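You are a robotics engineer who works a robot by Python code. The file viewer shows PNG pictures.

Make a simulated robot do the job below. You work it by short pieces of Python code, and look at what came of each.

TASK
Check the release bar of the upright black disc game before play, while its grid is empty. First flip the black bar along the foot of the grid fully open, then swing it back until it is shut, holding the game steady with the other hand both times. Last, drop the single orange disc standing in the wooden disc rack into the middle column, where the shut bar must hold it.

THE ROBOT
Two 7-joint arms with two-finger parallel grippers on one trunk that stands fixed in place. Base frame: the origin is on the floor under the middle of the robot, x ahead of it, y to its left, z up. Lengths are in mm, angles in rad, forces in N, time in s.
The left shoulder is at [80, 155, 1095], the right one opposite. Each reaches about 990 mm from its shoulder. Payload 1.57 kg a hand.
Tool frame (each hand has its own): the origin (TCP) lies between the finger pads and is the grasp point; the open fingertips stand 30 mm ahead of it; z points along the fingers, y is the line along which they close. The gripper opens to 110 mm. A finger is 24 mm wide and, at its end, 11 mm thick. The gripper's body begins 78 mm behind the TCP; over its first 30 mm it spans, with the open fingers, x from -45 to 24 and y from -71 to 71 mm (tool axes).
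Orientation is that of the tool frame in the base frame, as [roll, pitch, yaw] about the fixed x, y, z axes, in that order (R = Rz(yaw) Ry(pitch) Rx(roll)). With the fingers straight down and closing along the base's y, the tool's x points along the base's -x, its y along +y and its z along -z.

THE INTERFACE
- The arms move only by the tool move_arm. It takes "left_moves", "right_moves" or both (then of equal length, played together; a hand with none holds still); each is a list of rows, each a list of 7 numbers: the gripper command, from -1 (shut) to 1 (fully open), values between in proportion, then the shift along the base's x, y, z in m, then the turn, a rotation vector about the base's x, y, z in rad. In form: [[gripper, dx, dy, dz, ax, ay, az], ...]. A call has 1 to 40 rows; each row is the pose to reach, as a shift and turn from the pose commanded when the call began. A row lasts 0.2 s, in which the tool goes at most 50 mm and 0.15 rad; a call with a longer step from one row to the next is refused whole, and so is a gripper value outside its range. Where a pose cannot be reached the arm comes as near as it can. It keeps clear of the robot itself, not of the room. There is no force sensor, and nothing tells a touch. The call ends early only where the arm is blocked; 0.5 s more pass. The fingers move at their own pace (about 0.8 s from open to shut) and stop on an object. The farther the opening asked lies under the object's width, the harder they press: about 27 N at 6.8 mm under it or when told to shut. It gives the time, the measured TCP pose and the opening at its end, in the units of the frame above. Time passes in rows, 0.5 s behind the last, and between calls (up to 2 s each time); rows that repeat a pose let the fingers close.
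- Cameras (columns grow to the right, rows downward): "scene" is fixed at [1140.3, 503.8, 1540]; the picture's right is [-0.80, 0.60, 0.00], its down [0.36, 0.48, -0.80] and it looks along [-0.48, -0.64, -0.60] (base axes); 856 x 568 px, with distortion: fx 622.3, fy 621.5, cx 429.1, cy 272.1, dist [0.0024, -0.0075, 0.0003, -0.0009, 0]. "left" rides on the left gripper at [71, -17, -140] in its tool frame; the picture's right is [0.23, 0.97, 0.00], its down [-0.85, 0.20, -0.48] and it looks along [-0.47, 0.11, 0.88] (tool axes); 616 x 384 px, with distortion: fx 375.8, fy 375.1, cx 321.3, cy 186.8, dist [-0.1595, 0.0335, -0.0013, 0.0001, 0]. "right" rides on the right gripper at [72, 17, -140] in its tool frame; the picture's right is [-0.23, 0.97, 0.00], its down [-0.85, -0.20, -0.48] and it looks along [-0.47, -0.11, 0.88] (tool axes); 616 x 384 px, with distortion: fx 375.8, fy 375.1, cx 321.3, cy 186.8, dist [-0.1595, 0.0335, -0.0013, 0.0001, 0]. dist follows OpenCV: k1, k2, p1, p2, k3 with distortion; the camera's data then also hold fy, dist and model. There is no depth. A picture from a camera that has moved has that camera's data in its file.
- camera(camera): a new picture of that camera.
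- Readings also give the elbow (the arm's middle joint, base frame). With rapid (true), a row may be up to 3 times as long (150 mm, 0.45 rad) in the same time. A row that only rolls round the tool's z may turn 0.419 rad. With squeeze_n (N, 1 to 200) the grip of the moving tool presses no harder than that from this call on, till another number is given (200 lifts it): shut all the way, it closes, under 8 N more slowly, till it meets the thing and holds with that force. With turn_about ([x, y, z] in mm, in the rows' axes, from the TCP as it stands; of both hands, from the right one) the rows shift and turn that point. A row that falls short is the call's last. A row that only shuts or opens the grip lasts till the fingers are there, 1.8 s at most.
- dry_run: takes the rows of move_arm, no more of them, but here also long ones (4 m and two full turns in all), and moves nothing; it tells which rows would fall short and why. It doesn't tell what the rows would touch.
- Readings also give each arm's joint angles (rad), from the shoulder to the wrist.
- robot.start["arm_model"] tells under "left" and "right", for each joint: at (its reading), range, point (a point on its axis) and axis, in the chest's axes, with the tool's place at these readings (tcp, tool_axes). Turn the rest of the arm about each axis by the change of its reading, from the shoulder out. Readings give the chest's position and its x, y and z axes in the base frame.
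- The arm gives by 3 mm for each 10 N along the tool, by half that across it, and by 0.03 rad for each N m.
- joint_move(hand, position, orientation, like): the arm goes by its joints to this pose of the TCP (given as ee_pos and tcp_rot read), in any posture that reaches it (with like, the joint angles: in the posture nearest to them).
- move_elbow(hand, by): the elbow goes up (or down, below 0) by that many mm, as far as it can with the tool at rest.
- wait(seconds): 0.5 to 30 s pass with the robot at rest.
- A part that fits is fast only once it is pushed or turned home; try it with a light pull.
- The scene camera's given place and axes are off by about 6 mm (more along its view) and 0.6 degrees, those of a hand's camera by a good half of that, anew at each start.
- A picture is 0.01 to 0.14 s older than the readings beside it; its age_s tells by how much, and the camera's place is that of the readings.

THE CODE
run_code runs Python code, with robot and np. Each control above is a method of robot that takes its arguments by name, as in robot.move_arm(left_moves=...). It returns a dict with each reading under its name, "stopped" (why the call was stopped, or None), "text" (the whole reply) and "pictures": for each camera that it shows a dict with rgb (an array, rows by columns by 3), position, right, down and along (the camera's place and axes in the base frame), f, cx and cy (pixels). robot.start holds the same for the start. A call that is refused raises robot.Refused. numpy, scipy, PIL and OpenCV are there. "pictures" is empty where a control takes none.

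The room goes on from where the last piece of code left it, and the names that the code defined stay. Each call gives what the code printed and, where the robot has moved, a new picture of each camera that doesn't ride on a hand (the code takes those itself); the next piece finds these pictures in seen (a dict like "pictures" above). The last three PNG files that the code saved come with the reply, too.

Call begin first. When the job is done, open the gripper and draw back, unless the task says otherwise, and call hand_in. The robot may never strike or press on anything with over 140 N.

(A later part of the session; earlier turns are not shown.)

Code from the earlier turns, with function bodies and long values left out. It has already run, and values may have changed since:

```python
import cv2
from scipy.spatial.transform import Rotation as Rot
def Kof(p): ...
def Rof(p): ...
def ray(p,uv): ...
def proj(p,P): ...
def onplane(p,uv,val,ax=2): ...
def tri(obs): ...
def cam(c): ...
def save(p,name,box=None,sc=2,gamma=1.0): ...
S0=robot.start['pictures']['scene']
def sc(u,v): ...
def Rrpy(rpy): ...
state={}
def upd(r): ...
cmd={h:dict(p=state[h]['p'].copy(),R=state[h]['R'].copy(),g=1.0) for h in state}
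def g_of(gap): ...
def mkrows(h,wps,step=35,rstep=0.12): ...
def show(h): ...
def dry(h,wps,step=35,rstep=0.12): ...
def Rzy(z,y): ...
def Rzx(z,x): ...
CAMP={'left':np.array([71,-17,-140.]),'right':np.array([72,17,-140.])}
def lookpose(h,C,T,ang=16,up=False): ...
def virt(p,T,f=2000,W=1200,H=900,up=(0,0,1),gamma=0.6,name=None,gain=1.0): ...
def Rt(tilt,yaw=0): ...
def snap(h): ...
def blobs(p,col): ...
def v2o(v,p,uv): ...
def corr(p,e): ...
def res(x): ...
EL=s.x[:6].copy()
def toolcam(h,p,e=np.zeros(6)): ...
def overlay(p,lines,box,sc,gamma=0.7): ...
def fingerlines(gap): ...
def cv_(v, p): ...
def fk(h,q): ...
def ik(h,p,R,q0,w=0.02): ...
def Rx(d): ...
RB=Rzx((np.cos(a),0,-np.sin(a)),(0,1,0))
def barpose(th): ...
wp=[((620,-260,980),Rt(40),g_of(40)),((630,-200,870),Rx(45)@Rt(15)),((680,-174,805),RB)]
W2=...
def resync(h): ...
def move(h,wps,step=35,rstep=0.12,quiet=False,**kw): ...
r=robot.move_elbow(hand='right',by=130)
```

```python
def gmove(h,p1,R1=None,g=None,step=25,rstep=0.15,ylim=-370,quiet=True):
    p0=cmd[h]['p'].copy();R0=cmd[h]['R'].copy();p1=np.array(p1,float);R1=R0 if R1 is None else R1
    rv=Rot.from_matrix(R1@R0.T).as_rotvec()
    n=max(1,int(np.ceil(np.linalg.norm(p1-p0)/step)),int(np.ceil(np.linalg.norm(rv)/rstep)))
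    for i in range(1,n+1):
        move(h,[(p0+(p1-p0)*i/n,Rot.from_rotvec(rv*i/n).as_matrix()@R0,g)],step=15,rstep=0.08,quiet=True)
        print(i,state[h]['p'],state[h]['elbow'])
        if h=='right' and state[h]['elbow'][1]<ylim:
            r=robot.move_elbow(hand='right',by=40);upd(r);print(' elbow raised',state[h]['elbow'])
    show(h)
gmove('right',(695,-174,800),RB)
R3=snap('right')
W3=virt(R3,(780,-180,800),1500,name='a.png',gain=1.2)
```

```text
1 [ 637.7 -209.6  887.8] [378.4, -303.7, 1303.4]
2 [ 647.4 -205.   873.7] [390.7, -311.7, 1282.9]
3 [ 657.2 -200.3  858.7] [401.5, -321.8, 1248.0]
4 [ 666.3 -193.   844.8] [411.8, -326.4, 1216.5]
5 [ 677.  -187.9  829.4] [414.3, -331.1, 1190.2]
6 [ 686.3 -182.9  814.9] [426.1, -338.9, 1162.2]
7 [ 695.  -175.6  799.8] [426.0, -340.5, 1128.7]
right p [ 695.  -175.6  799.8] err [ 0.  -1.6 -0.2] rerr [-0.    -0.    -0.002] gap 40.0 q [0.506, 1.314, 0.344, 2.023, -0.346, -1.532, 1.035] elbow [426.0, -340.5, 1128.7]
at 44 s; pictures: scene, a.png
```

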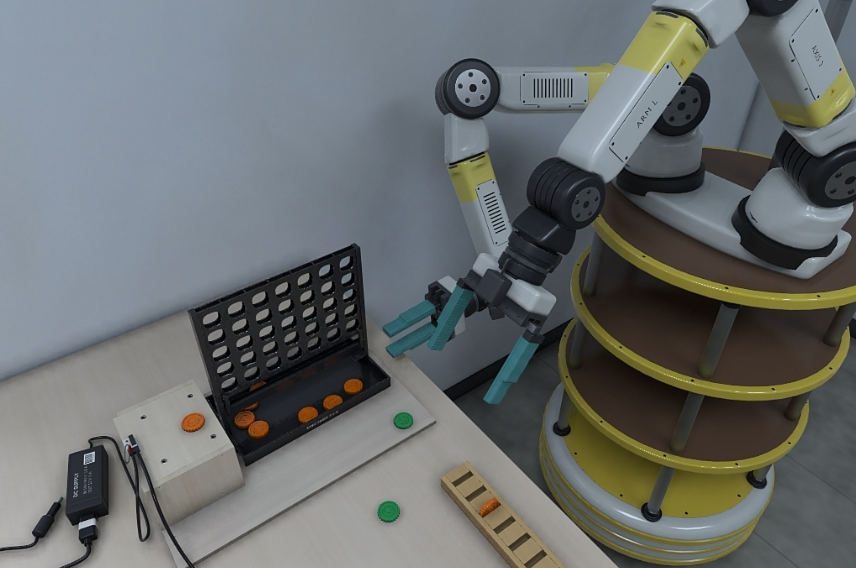

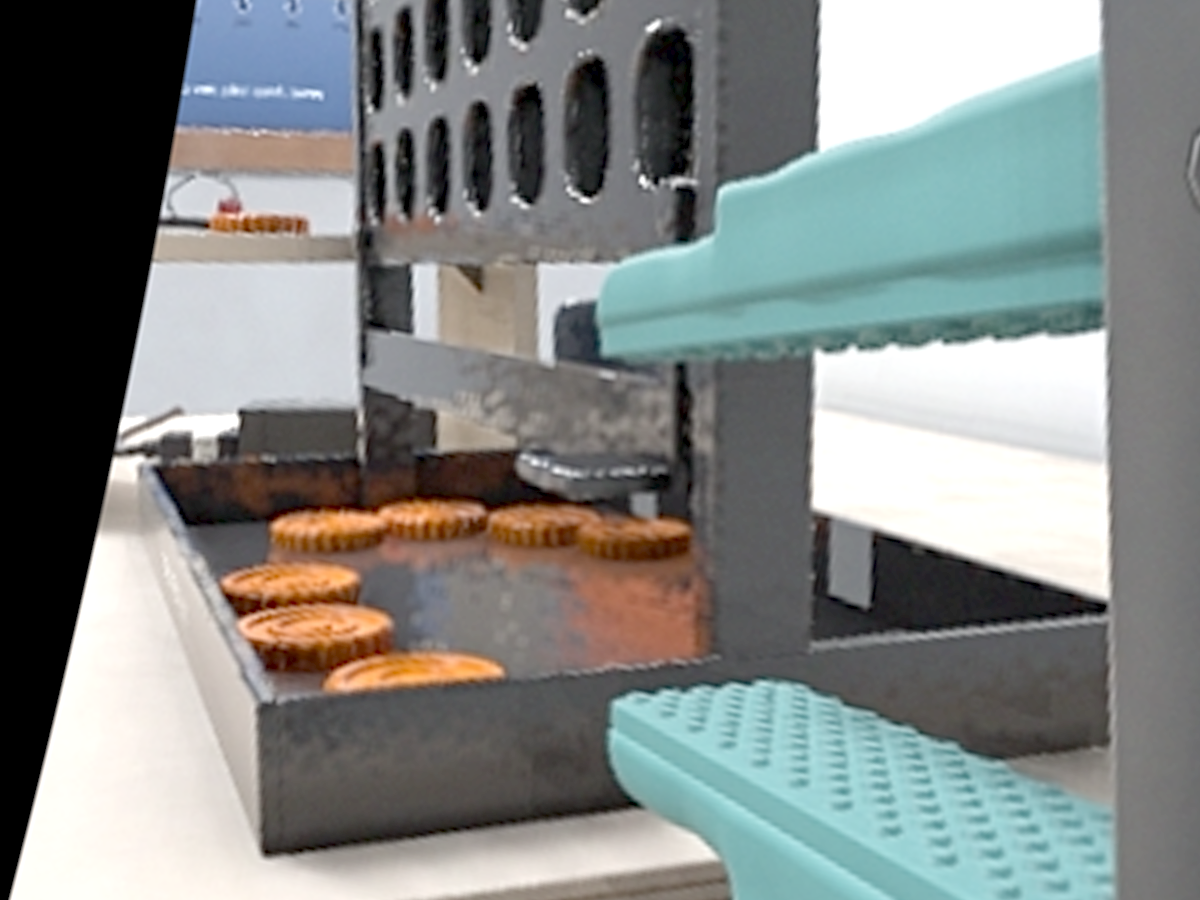

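```python
move('left',[((700,0,1080),Rt(60),g_of(60)),((710,-200,1065),Rt(60))])
L4=snap('left');L4c=corr(L4,EL)
V4=virt(L4c,(800,-200,1000),1300,name='a.png',gain=1.2,up=(1,0,0))
print('tab by right cam',onplane(W3,(578,480),770,0),onplane(W3,(578,500),770,0),onplane(W3,(668,468),770,0),onplane(W3,(715,500),756,0),onplane(W3,(811,500),756,0),onplane(W3,(811,645),756,0))
print('W2 tab',onplane(W2,(565,487),770,0),onplane(W2,(565,499),770,0),onplane(W2,(652,487),756,0),onplane(W2,(730,487),756,0),onplane(W2,(690,628),754,0))
```

```text
left p [ 708.2 -200.6 1064.4] err [-1.8 -0.6 -0.6] rerr [ 0.006 -0.002 -0.005] gap 59.5 q [-0.977, 0.859, -0.607, 1.272, 0.038, 0.745, 0.56] elbow [275.1, -58.3, 1364.5]
tab by right cam [ 770.    -173.073  796.925] [ 770.    -173.067  793.895] [ 770.    -187.542  798.097] [ 756.    -189.326  795.149] [ 756.    -204.766  794.355] [ 756.    -205.189  772.34 ]
W2 tab [ 770.    -172.824  795.029] [ 770.    -172.804  792.323] [ 756.    -191.026  800.237] [ 756.    -206.702  800.368] [ 754.    -199.173  770.105]
at 47 s; pictures: scene, a.png
```

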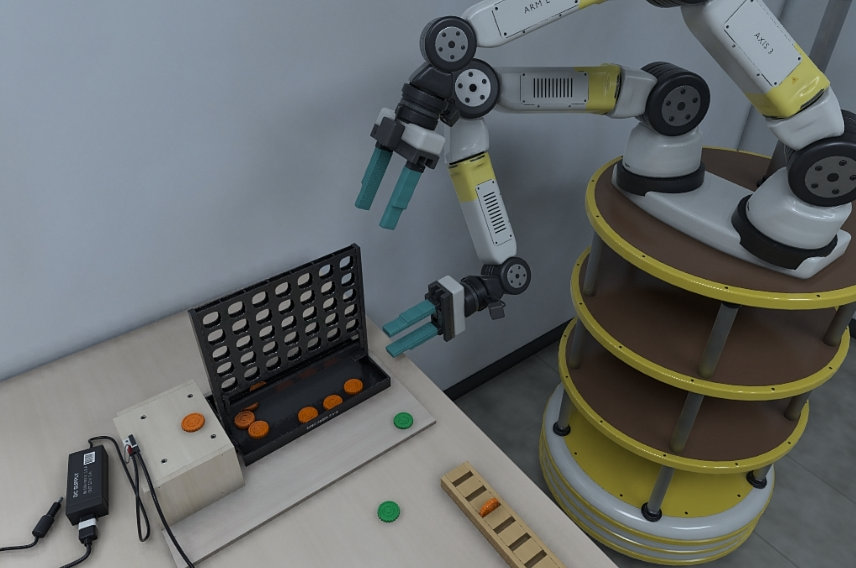

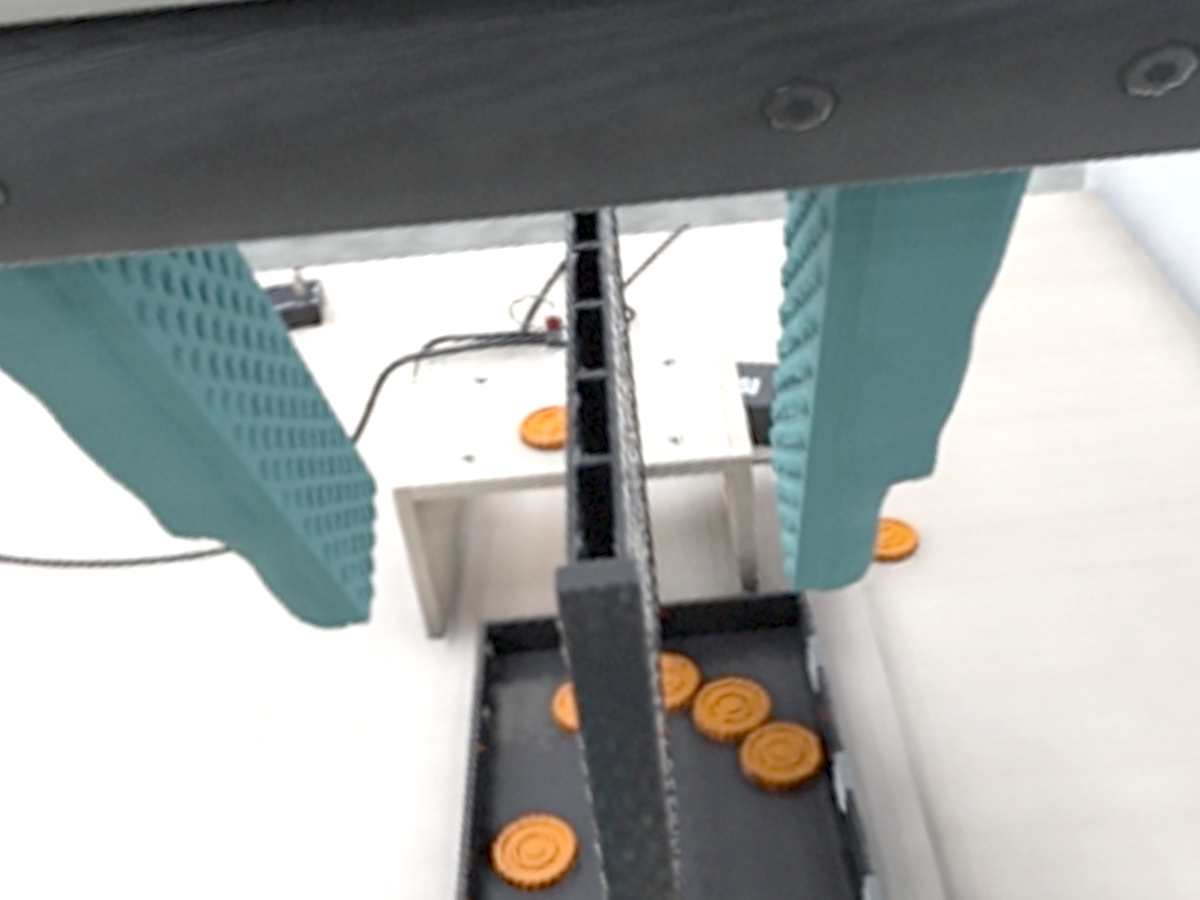

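```python
for n,uv in [('post L',(557,592)),('post R',(638,585))]: print(n,onplane(V4,uv,755.5,0))
for uv in [(596,561),(594,460),(591,374),(589,304),(587,245)]: print(onplane(V4,uv,1000))
print('slot width',onplane(V4,(580,520),1000),onplane(V4,(613,518),1000))
print(tri([(V4,(557,592)),(S0,sc(945,85))]))
```

```text
post L [ 755.5   -191.797  998.68 ]
post R [ 755.5   -206.967  998.765]
[ 762.111 -199.237 1000.   ]
[ 796.382 -198.722 1000.   ]
[ 832.554 -197.873 1000.   ]
[ 868.396 -197.147 1000.   ]
[ 904.56  -196.325 1000.   ]
slot width [ 775.557 -196.007 1000.   ] [ 775.288 -202.59  1000.   ]
(array([ 753.202, -191.886, 1000.316]), [0.3, 0.3])
at 47 s; pictures: none, as the robot has not moved
```

```python
RH=Rt(60,1)
move('left',[((735,-199.3,1020),RH,g_of(40)),((764,-199.0,968),RH)],step=15)
move('left',[(None,None,g_of(26)),(None,None),(None,None)])
L5=snap('left');L5c=corr(L5,EL)
V5=virt(L5c,(760,-200,975),1500,name='a.png',gain=1.2,up=(1,0,0))
```

```text
left p [ 763.1 -200.3  966.8] err [-0.9 -1.3 -1.2] rerr [ 0.002 -0.002 -0.006] gap 39.7 q [-0.85, 1.065, -0.553, 1.133, 0.073, 0.658, 0.565] elbow [332.8, -71.4, 1294.0]
left p [ 763.1 -200.7  966.7] err [-0.9 -1.7 -1.3] rerr [ 0.004  0.001 -0.007] gap 25.5 q [-0.85, 1.066, -0.553, 1.129, 0.073, 0.661, 0.565] elbow [332.1, -73.1, 1294.5]
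at 50 s; pictures: scene, a.png
```

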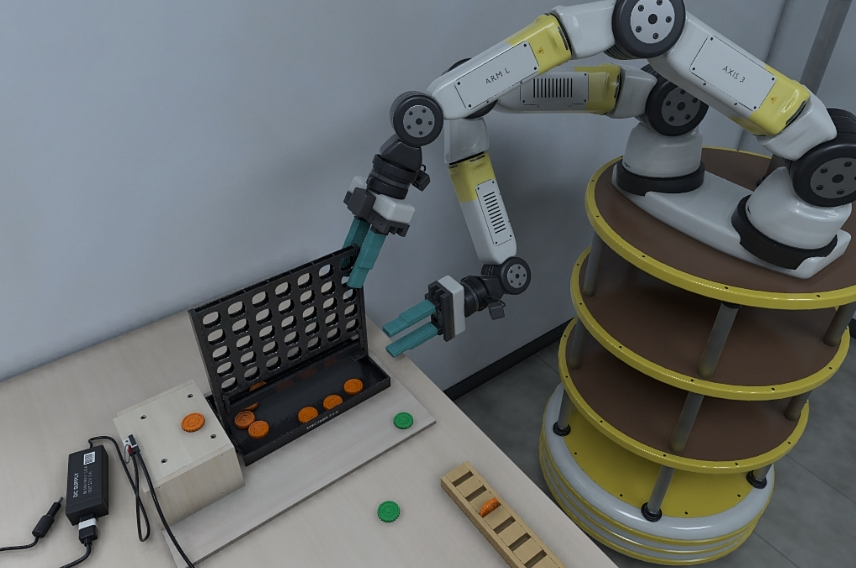

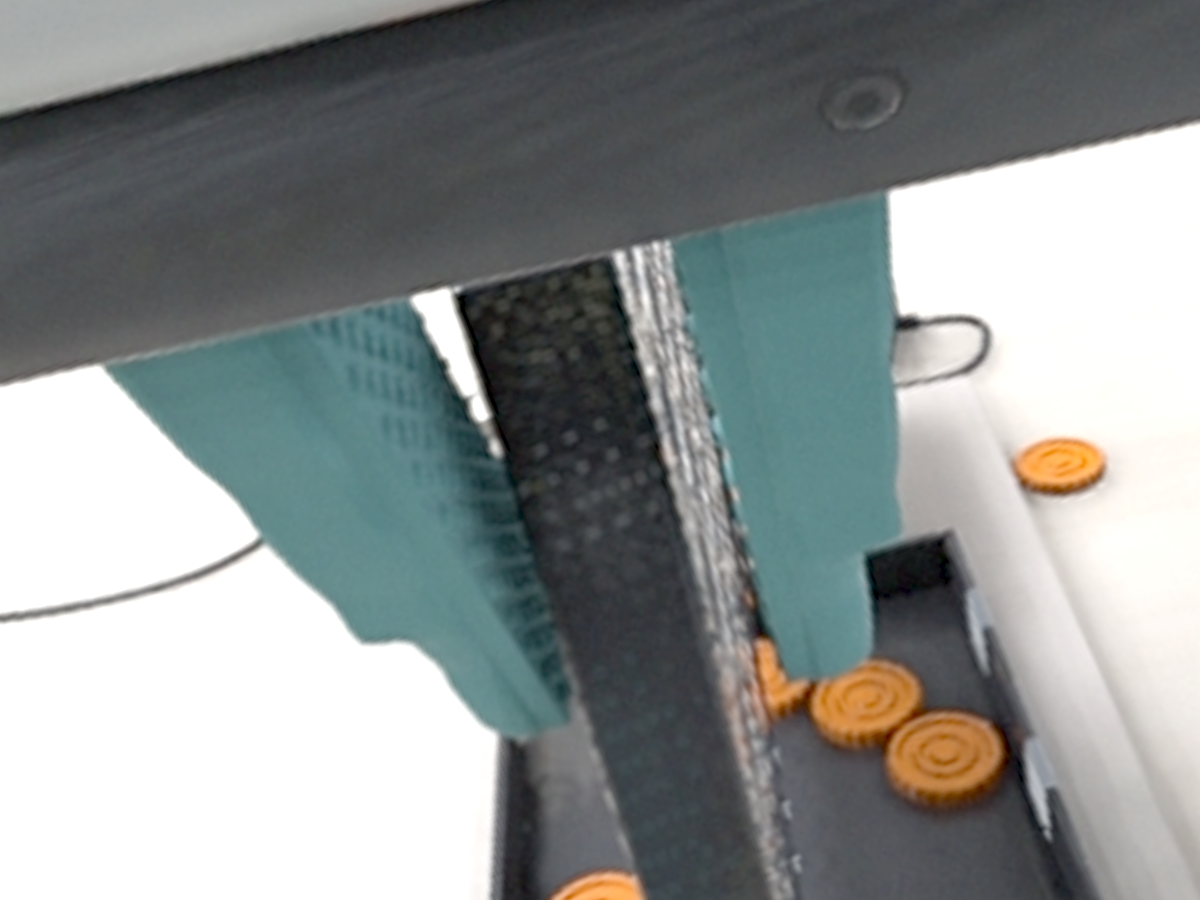

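```python
def ontool(v,uv,tp,tR,val,ax=0):
    o,d=ray(v,uv);o2=tR.T@(o-tp);d2=tR.T@d;return o2+d2*(val-o2[ax])/d2[ax]
tR=L5['tR'];tp=L5['position']-tR@CAMP['left'];print(tp)
for uv in [(312,322),(410,505),(540,730),(672,240),(745,540),(787,675)]:
    print(uv,ontool(V5,uv,tp,tR,12))
for uv in [(460,295),(535,570),(612,260),(688,570)]:
    P=onplane(V5,uv,755,0);print(P,tR.T@(P-tp))
```

```text
[ 762.04  -201.129  966.747]
(312, 322) [ 12.     14.631 -60.211]
(410, 505) [ 12.     16.398 -30.263]
(540, 730) [12.    19.076 34.543]
(672, 240) [ 12.    -12.424 -60.722]
(745, 540) [ 12.    -12.288  -9.555]
(787, 675) [ 12.    -13.279  31.008]
[ 755.    -191.399  998.119] [ -9.643   9.931 -30.608]
[ 755.    -190.372  964.736] [ 7.023 10.825 -1.678]
[ 755.    -206.62   998.364] [ -9.652  -5.288 -30.955]
[ 755.    -206.537  960.974] [ 9.023 -5.355  1.437]
at 50 s; pictures: none, as the robot has not moved
```

```python
move('left',[(cmd['left']['p']+[0,2.2,0],None),(None,None)])
move('left',[(None,None,g_of(14)),(None,None),(None,None),(None,None)])
move('left',[(None,None,-1),(None,None),(None,None)])
L6=snap('left');L6c=corr(L6,EL)
V6=virt(L6c,(760,-200,975),1500,name='a.png',gain=1.2,up=(1,0,0))
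R4=snap('right')
W4=virt(R4,(780,-180,800),1500,name='b.png',gain=1.2)
```

```text
left p [ 762.  -198.6  967.6] err [-2.  -1.8 -0.4] rerr [ 0.003 -0.001 -0.005] gap 25.5 q [-0.85, 1.061, -0.553, 1.138, 0.073, 0.654, 0.564] elbow [331.9, -72.2, 1297.1]
left p [ 763.9 -198.8  967.3] err [-0.1 -2.  -0.7] rerr [ 0.001 -0.001 -0.001] gap 16.6 q [-0.848, 1.061, -0.553, 1.138, 0.073, 0.656, 0.564] elbow [333.4, -68.3, 1297.9]
left p [ 763.5 -198.7  967.3] err [-0.5 -1.9 -0.7] rerr [ 0.001 -0.002 -0.004] gap 16.4 q [-0.85, 1.061, -0.553, 1.14, 0.073, 0.654, 0.567] elbow [330.8, -71.0, 1298.4]
at 53 s; pictures: scene, a.png, b.png
```

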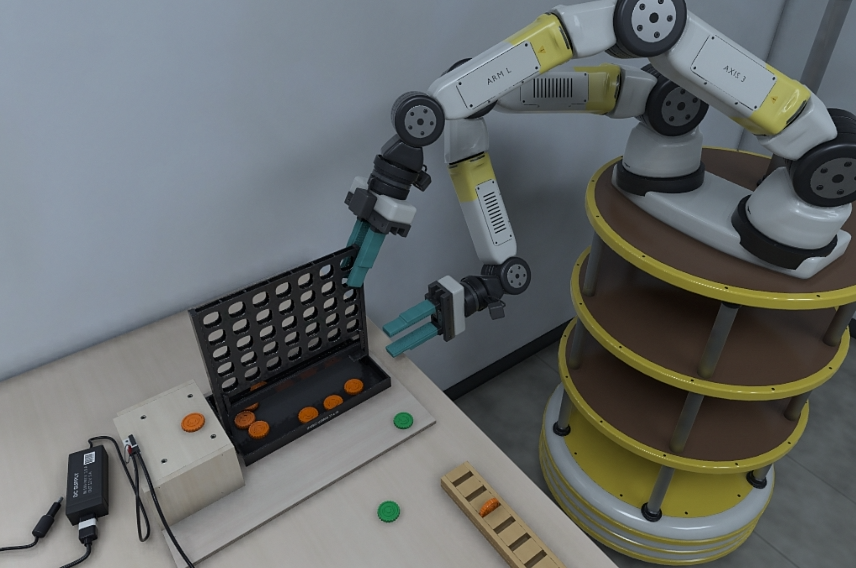

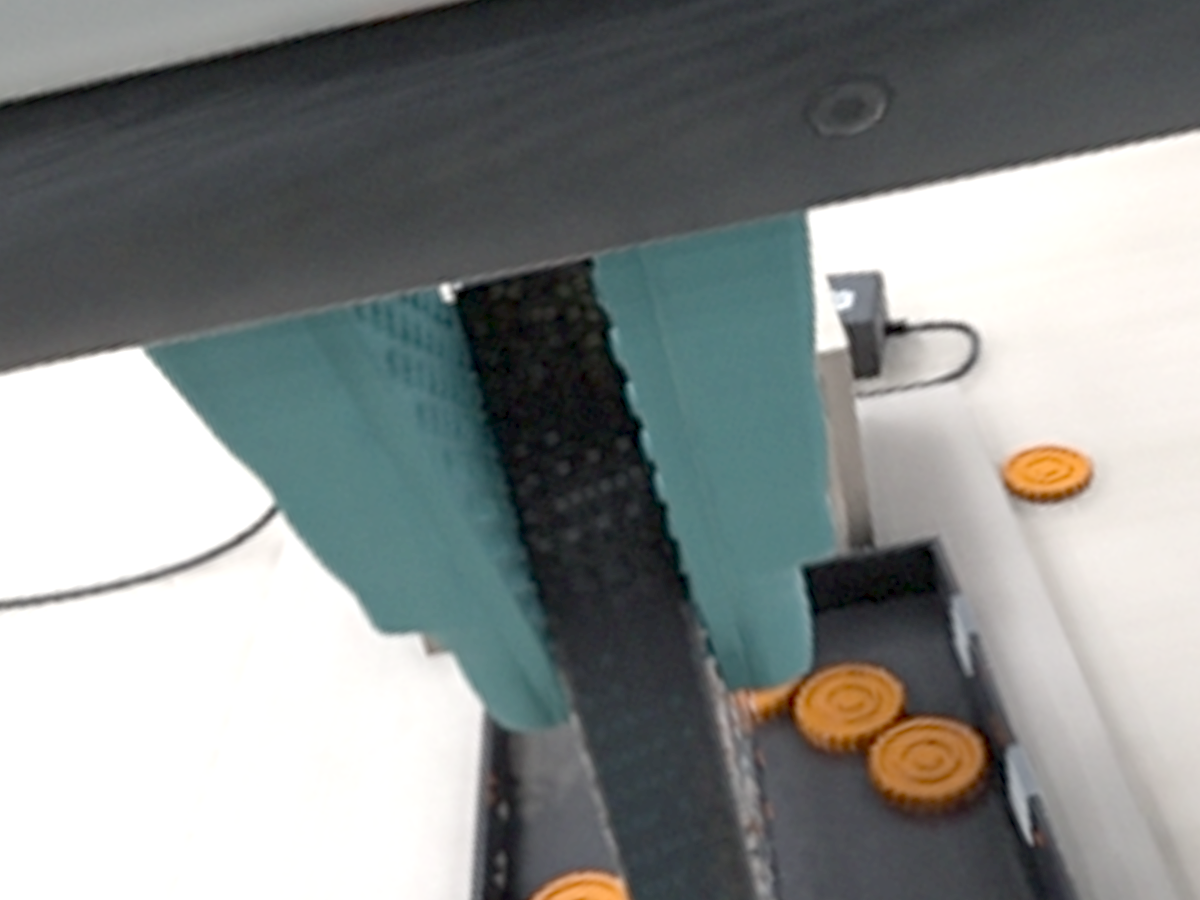

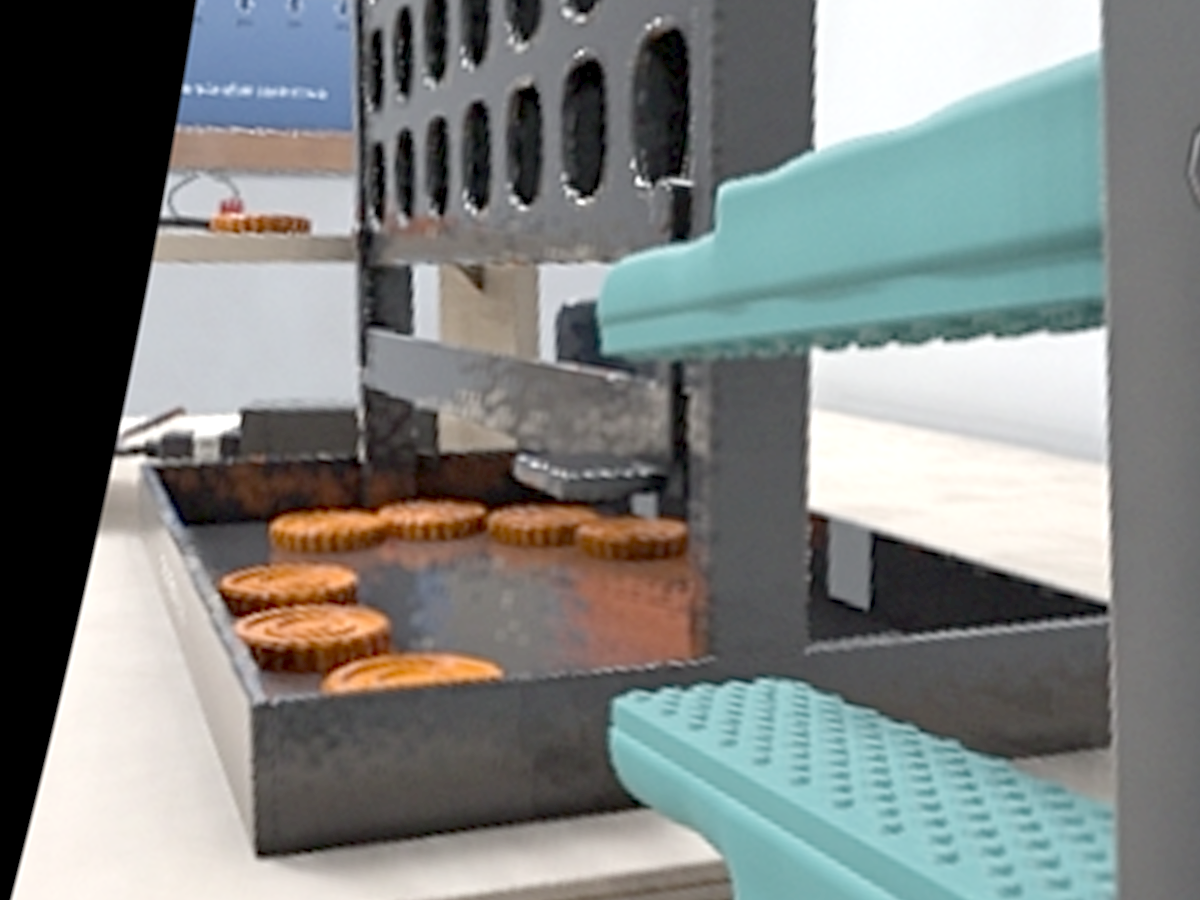

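```python
tR=R4['tR'];tp=R4['position']-tR@CAMP['right'];print(tp)
for uv in [(603,357),(613,703)]: print(ontool(W4,uv,tp,tR,12))
Rz1=Rot.from_euler('z',0.7,degrees=True).as_matrix()
RB=Rz1@Rzx((np.cos(np.radians(5)),0,-np.sin(np.radians(5))),(0,1,0))
move('right',[((695,-172,799),RB,g_of(12)),(None,None),(None,None),((734,-171.5,797.5),RB)],step=10)
R5=snap('right')
W5=virt(R5,(770,-180,800),2000,name='a.png',gain=1.2)
```

```text
[ 696.358 -176.406  800.216]
[12.    20.654 35.398]
[ 12.    -22.42   35.524]
right p [ 734.7 -174.2  796.3] err [ 0.7 -2.7 -1.2] rerr [-0.001  0.002 -0.005] gap 11.9 q [0.483, 1.323, 0.36, 1.904, -0.332, -1.428, 1.054] elbow [429.1, -329.7, 1128.9]
at 55 s; pictures: scene, a.png
```

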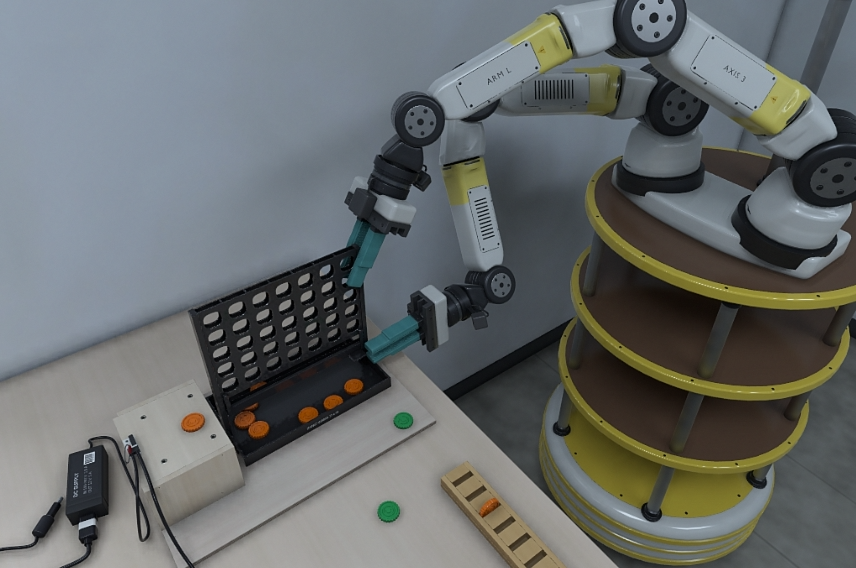

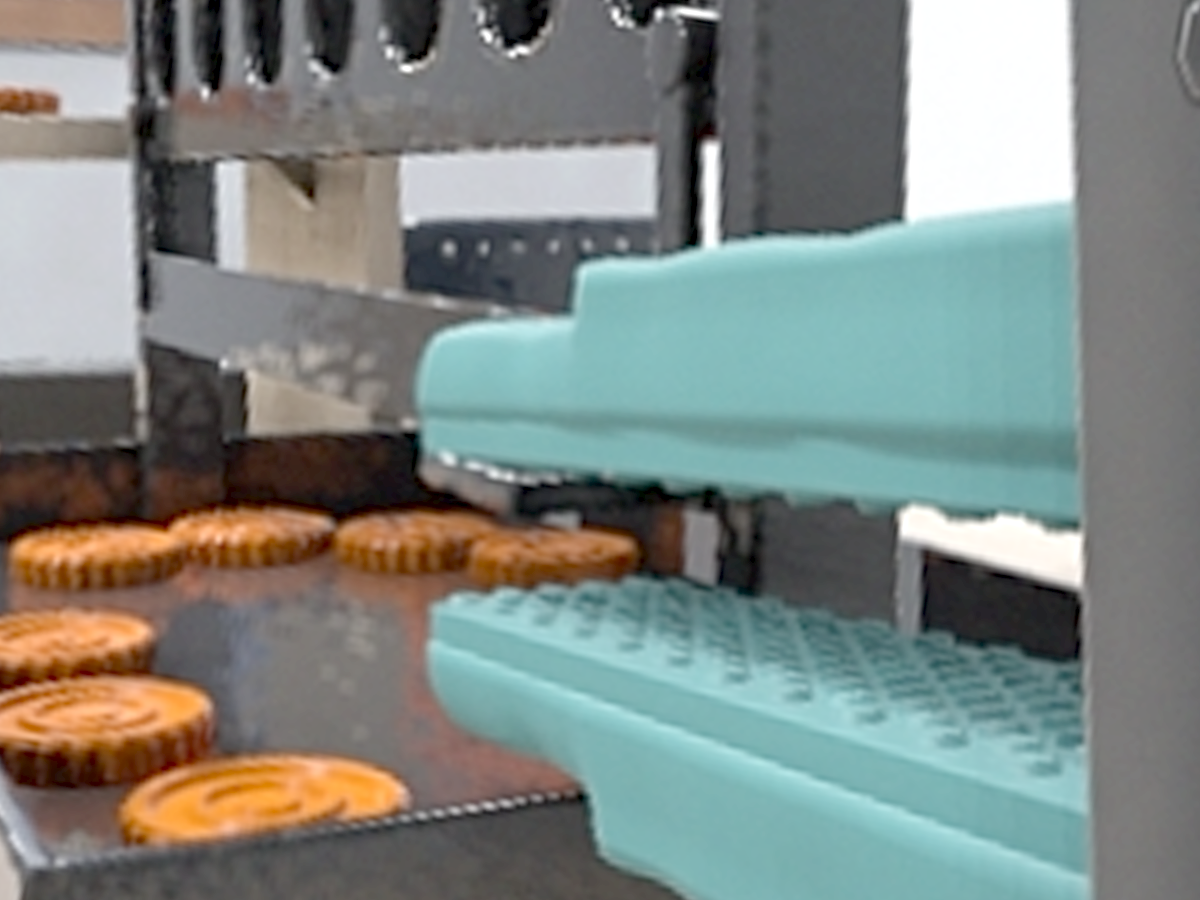

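```python
tR=R5['tR'];tp=R5['position']-tR@CAMP['right'];print(tp)
for uv in [(423,450),(433,605)]: print('tip',ontool(W5,uv,tp,tR,12))
print('far inner tip corner',ontool(W5,(640,577),tp,tR,33,2),ontool(W5,(433,605),tp,tR,33,2))
for uv in [(518,487),(518,517)]:
    P=onplane(W5,uv,770,0);print(P,tR.T@(P-tp))
for uv in [(762,200),(905,200),(722,200)]:
    P=onplane(W5,uv,756,0);print('post',P,tR.T@(P-tp))
for uv in [(683,200),(700,200),(690,12),(690,62),(690,112)]:
    P=onplane(W5,uv,766.5,0);print('arm',P,tR.T@(P-tp))
```

```text
[ 734.544 -174.734  796.668]
tip [12.     7.427 35.896]
tip [12.    -6.928 34.911]
far inner tip corner [-8.34  -5.819 33.   ] [12.655 -6.666 33.   ]
[ 770.    -171.55   796.941] [ 2.928  3.436 35.312]
[ 770.    -171.533  794.072] [ 2.948  0.578 35.568]
post [ 756.    -189.745  823.88 ] [-15.192  28.991  18.839]
post [ 756.    -204.766  823.809] [-30.213  28.896  18.739]
post [ 756.    -185.715  823.899] [-11.162  29.016  18.866]
arm [ 766.5   -186.987  823.781] [-12.51   29.831  29.326]
arm [ 766.5   -188.771  823.772] [-14.294  29.82   29.314]
arm [ 766.5   -187.602  841.123] [-13.142  47.104  27.776]
arm [ 766.5   -187.633  836.553] [-13.169  42.552  28.183]
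arm [ 766.5   -187.664  831.952] [-13.196  37.969  28.593]
at 55 s; pictures: none, as the robot has not moved
```

```python
c=cmd['right']['p'].copy()
move('right',[(c+[0,2,1.5],None,g_of(9)),(None,None),(None,None)])
move('right',[(c+[12,2,1.2],None)],step=4)
R6=snap('right');W6=virt(R6,(770,-180,800),2000,name='a.png',gain=1.2)
```

```text
right p [ 733.9 -171.1  799.7] err [-0.1 -1.6  0.7] rerr [ 0.004  0.007 -0.005] gap 9.1 q [0.482, 1.319, 0.365, 1.909, -0.325, -1.426, 1.054] elbow [429.8, -328.7, 1128.7]
right p [ 747.4 -172.   797.3] err [ 1.4 -2.5 -1.4] rerr [ 0.004  0.007 -0.005] gap 9.1 q [0.473, 1.325, 0.37, 1.871, -0.319, -1.395, 1.059] elbow [434.5, -327.0, 1130.5]
at 57 s; pictures: scene, a.png
```

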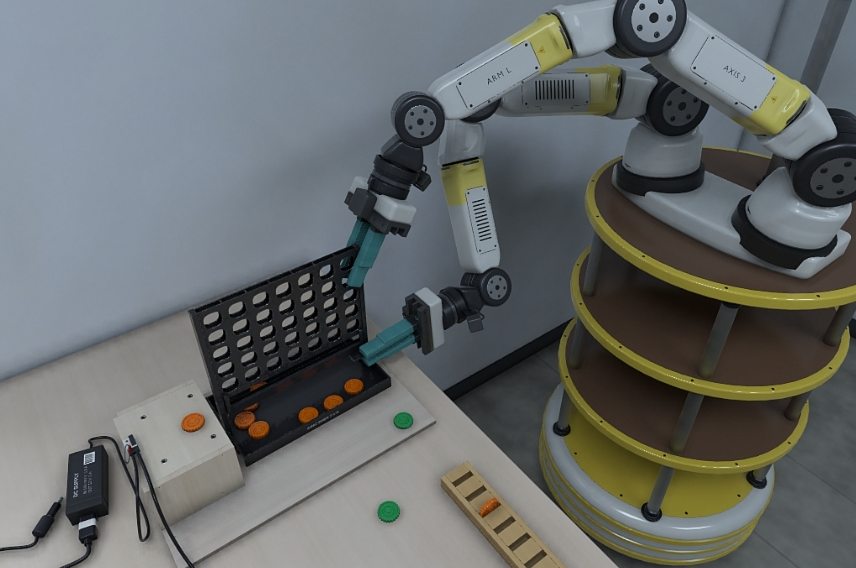

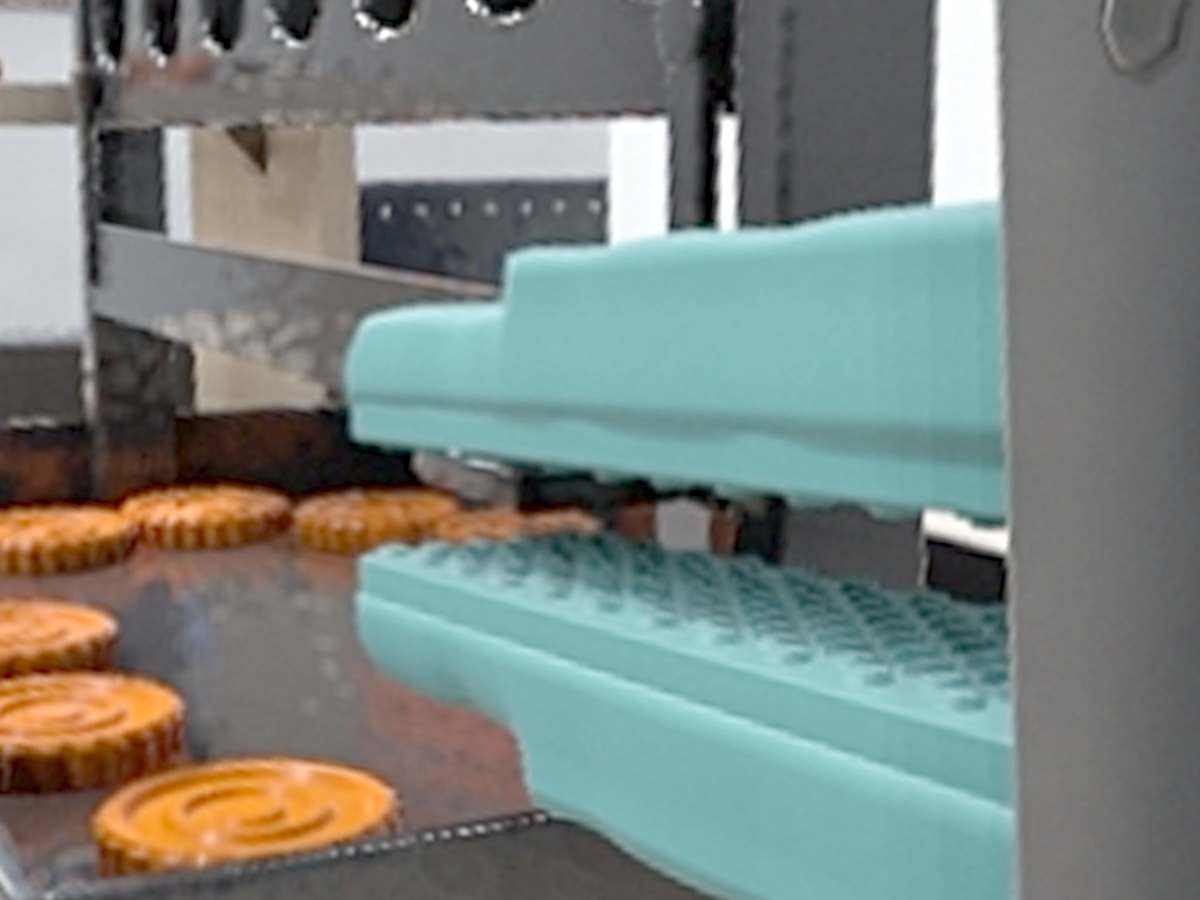

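```python
move('right',[(c+[23,2,1.2],None)],step=4)
move('right',[(None,None,-1)],squeeze_n=12)
move('right',[(None,None),(None,None)])
R7=snap('right');W7=virt(R7,(770,-180,810),1600,name='a.png',gain=1.2)
show('left')
```

```text
right p [ 757.8 -170.7  797.3] err [ 0.8 -1.2 -1.4] rerr [ 0.004  0.007 -0.005] gap 9.1 q [0.466, 1.33, 0.375, 1.84, -0.312, -1.37, 1.063] elbow [432.8, -320.1, 1127.2]
right p [ 756.9 -171.1  797.4] err [-0.1 -1.6 -1.3] rerr [-0.     0.001 -0.006] gap 5.1 q [0.466, 1.332, 0.374, 1.836, -0.314, -1.374, 1.061] elbow [433.9, -324.2, 1127.6]
right p [ 757.  -171.3  797.4] err [ 0.  -1.8 -1.3] rerr [-0.     0.001 -0.006] gap 5.1 q [0.466, 1.333, 0.374, 1.834, -0.316, -1.374, 1.061] elbow [434.4, -325.6, 1124.7]
left p [ 762.9 -198.5  968.6] err [-1.1 -1.7  0.6] rerr [-0.001  0.001 -0.   ] gap 16.5 q [-0.85, 1.061, -0.553, 1.138, 0.075, 0.658, 0.565] elbow [331.1, -69.7, 1296.1]
at 61 s; pictures: scene, a.png
```

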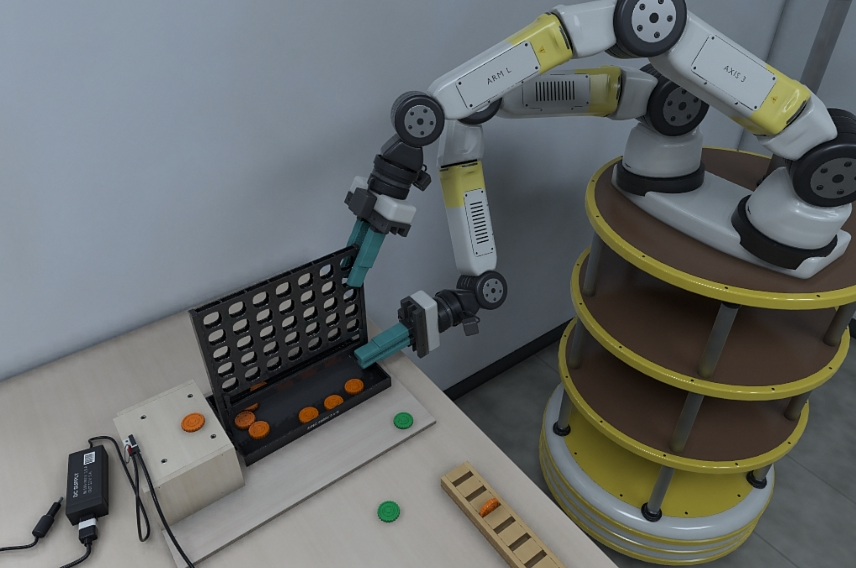

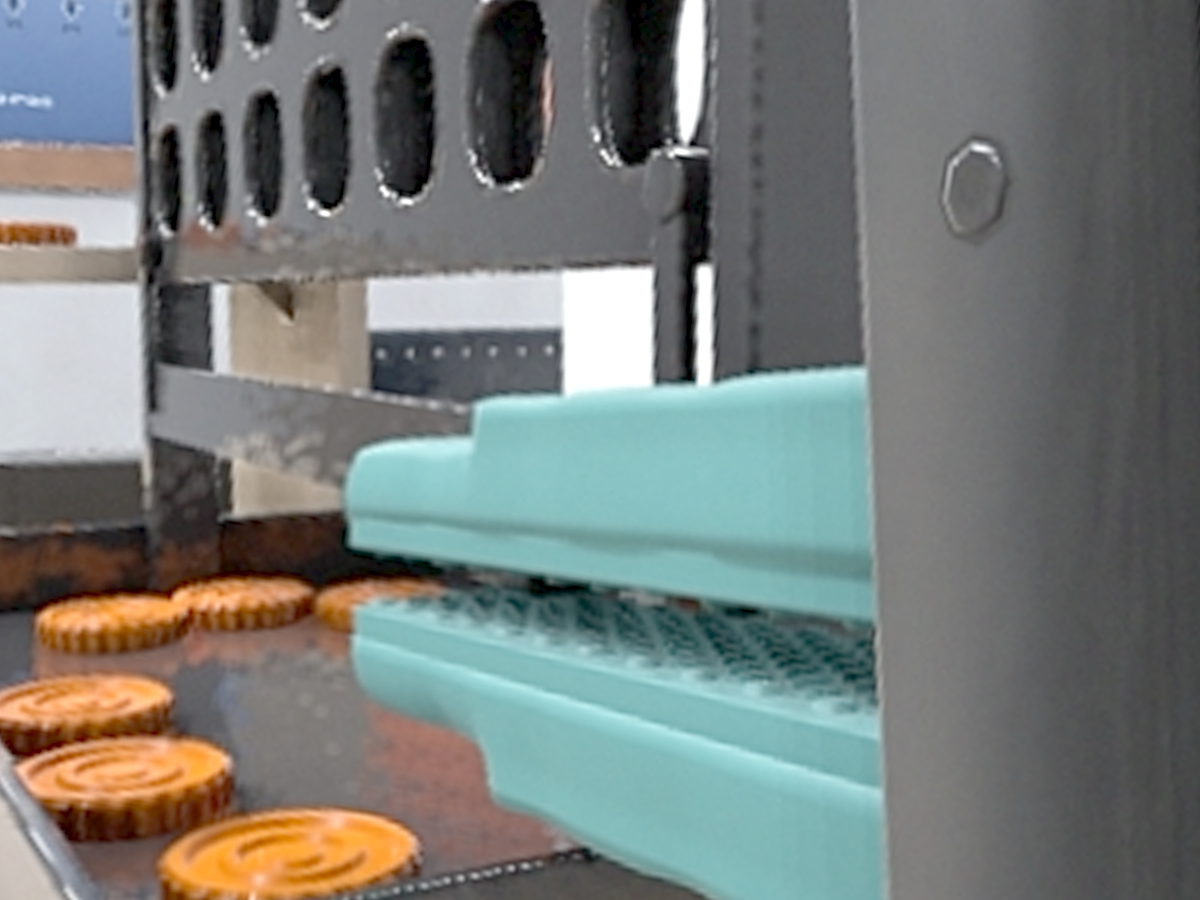

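```python
PB=cmd['right']['p'].copy();RB0=cmd['right']['R'].copy()
AX=Rz1@np.array([1.,0,0]);HG=np.array([757,-190.0,837.6])
def barpose(th):
    Q=Rot.from_rotvec(AX*np.radians(th)).as_matrix();return HG+Q@(PB-HG),Q@RB0
TH=0
def swing(to,d=2.5):
    global TH
    n=int(np.ceil(abs(to-TH)/d));wp=[barpose(TH+(to-TH)*i/n) for i in range(1,n+1)]
    move('right',wp);TH=to;show('left')
def look(name='a.png',name2='b.png'):
    p=snap('right');v=virt(p,(790,-175,820),1300,name=name,gain=1.2)
    s=cam('scene');save(s,name2,(170,230,440,480),4.5,0.55);return p,v,s
Sb=cam('scene')
def shift(a,b,box):
    g=lambda p:cv2.cvtColor(p['rgb'],cv2.COLOR_RGB2GRAY)[box[1]:box[3],box[0]:box[2]].astype(np.float32)
    M=np.eye(2,3,dtype=np.float32);_,M=cv2.findTransformECC(g(a),g(b),M,cv2.MOTION_TRANSLATION);return M[:,2]
def gameshift(s): print('game shift px: top far',shift(S0,s,(200,295,260,350)),'tray far',shift(S0,s,(245,420,300,462)),'tray near',shift(S0,s,(335,385,392,405)))
gameshift(Sb)
swing(15)
p,v,s=look();gameshift(s)
```

```text
game shift px: top far [0.573 0.209] tray far [0.433 0.26 ] tray near [ 0.633 -0.131]
right p [ 757.  -162.   803.7] err [ 0.114 -1.869 -1.631] rerr [-0.004 -0.    -0.005] gap 5.0 q [0.531, 1.351, 0.459, 1.848, -0.363, -1.339, 1.239] elbow [422.7, -341.5, 1116.5]
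left p [ 763.  -198.9  968.8] err [-1.  -2.1  0.8] rerr [-0.001  0.002 -0.002] gap 16.5 q [-0.85, 1.061, -0.553, 1.136, 0.075, 0.66, 0.567] elbow [331.1, -69.7, 1296.1]
game shift px: top far [0.432 0.117] tray far [0.385 0.157] tray near [ 0.577 -0.436]
at 62 s; pictures: scene, a.png, b.png
```

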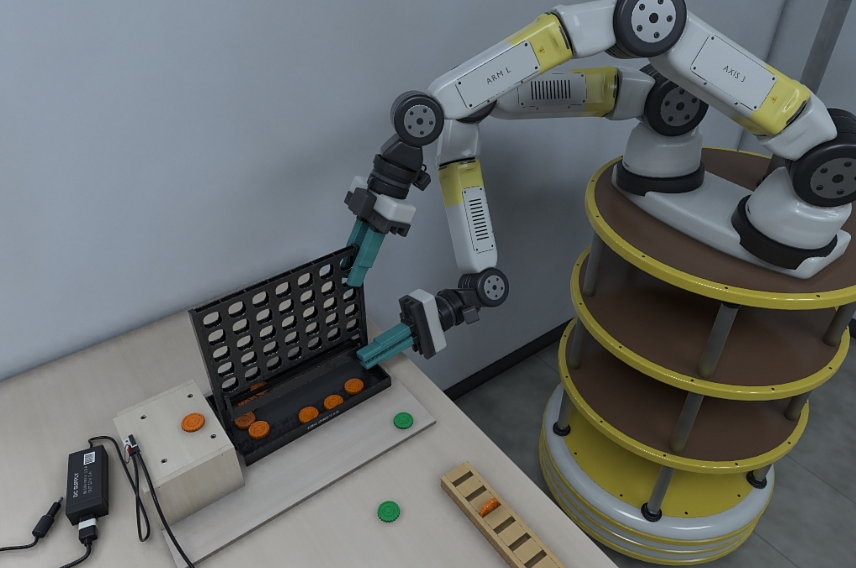

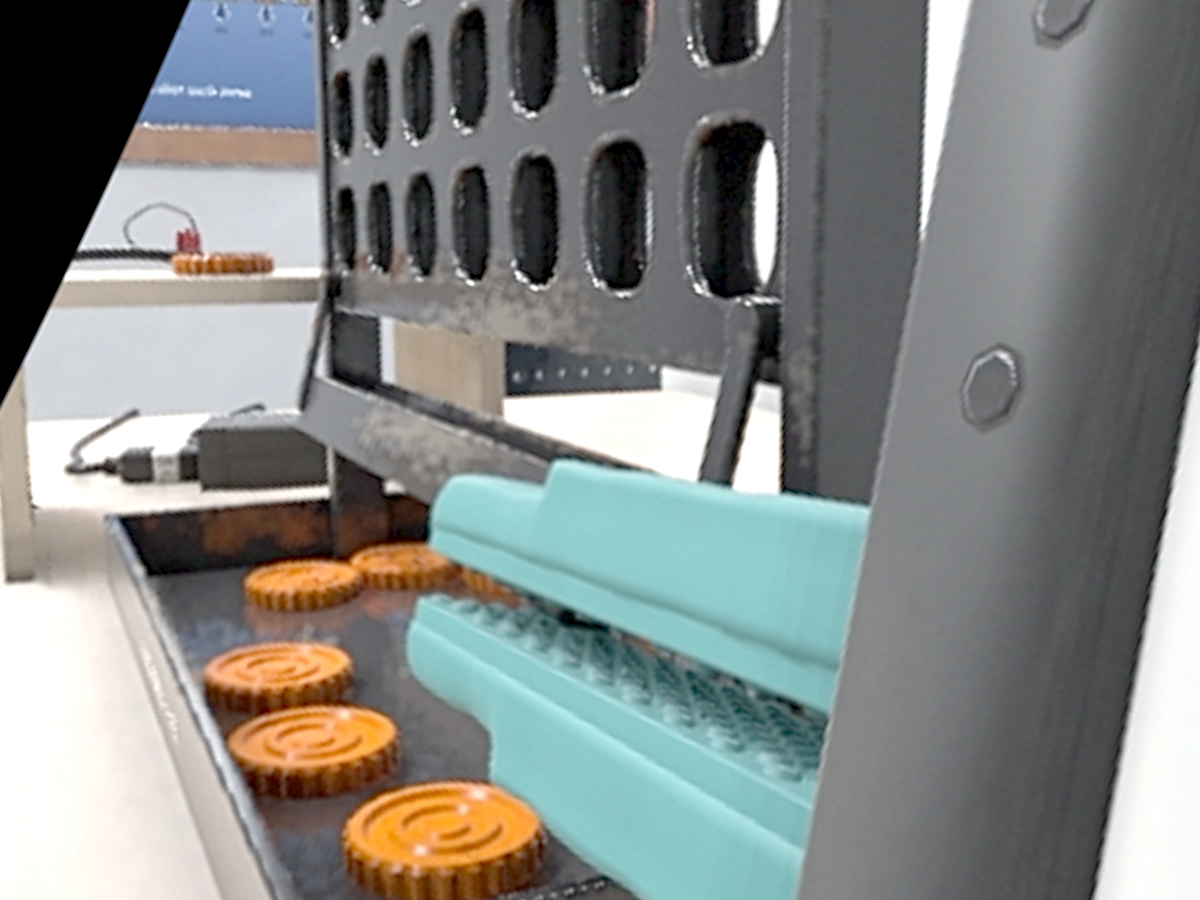

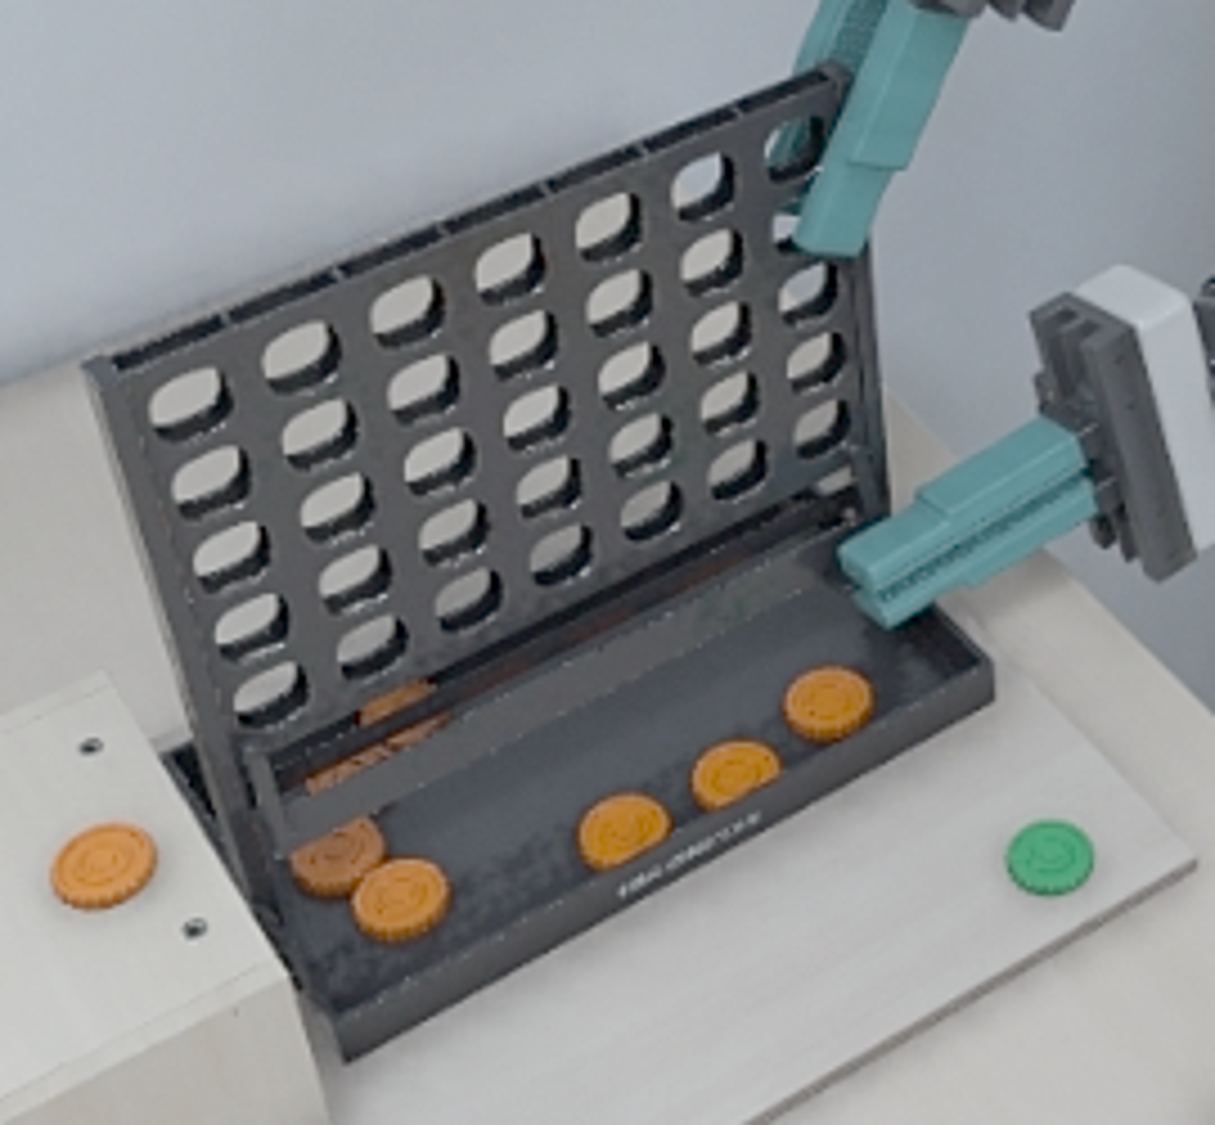

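```python
def gs(s): return np.r_[shift(S0,s,(200,295,260,350)),shift(S0,s,(270,432,330,452)),shift(S0,s,(345,388,385,405))]
log=[]
def stepto(ths,base=None):
    global TH
    base=gs(cam('scene')) if base is None else base
    for th in ths:
        n=int(np.ceil(abs(th-TH)/2.5));move('right',[barpose(TH+(th-TH)*i/n) for i in range(1,n+1)],quiet=True);TH=th
        p=snap('right');s=cam('scene');g=gs(s);st=state['right']
        e=(p['position']-st['R']@CAMP['right'])-cmd['right']['p'];re=Rot.from_matrix(st['R']@cmd['right']['R'].T).as_rotvec()
        print(th,'gap',st['gap'],'err',(st['p']-cmd['right']['p']).round(1),'rerr',re,'game',g.round(2),'elbow y',st['elbow'][1],'Lgap',state['left']['gap'],state['left']['p'])
        log.append((th,p,s))
        if st['gap']>5.8 or np.abs(g-base).max()>0.9 or abs(re[0])>0.016 or st['elbow'][1]<-420: print('halt');break
        base=g
stepto([22,29,36,43,50])
p,v,s=look()
```

```text
22 gap 4.9 err [-0.4 -2.5 -1.3] rerr [ 0.004 -0.002 -0.005] game [ 0.4  -0.05  0.09  0.05  0.19 -0.37] elbow y -353.4 Lgap 16.5 [ 763.  -198.8  969. ]
29 gap 5.0 err [ 0.1 -1.9 -2.3] rerr [-0.001  0.005 -0.002] game [ 0.16  0.    0.15 -0.01  0.01 -0.19] elbow y -358.6 Lgap 16.5 [ 763.3 -198.9  969. ]
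36 gap 4.7 err [-0.1 -1.6 -0.6] rerr [ 0.002  0.006 -0.003] game [ 0.26 -0.14 -0.06  0.01  0.08 -0.44] elbow y -364.3 Lgap 16.5 [ 762.4 -199.9  968.1]
43 gap 4.7 err [-0.  -0.6 -1.2] rerr [ 0.002  0.002 -0.003] game [ 0.22 -0.26 -0.61 -0.18 -0.11 -0.81] elbow y -374.5 Lgap 16.5 [ 762.5 -200.2  968.3]
50 gap 5.0 err [ 0.7 -1.5 -1.6] rerr [0.001 0.004 0.   ] game [ 0.19 -0.37 -0.77 -0.33 -0.42 -0.88] elbow y -385.9 Lgap 16.5 [ 762.4 -200.3  968.2]
at 67 s; pictures: scene, a.png, b.png
```

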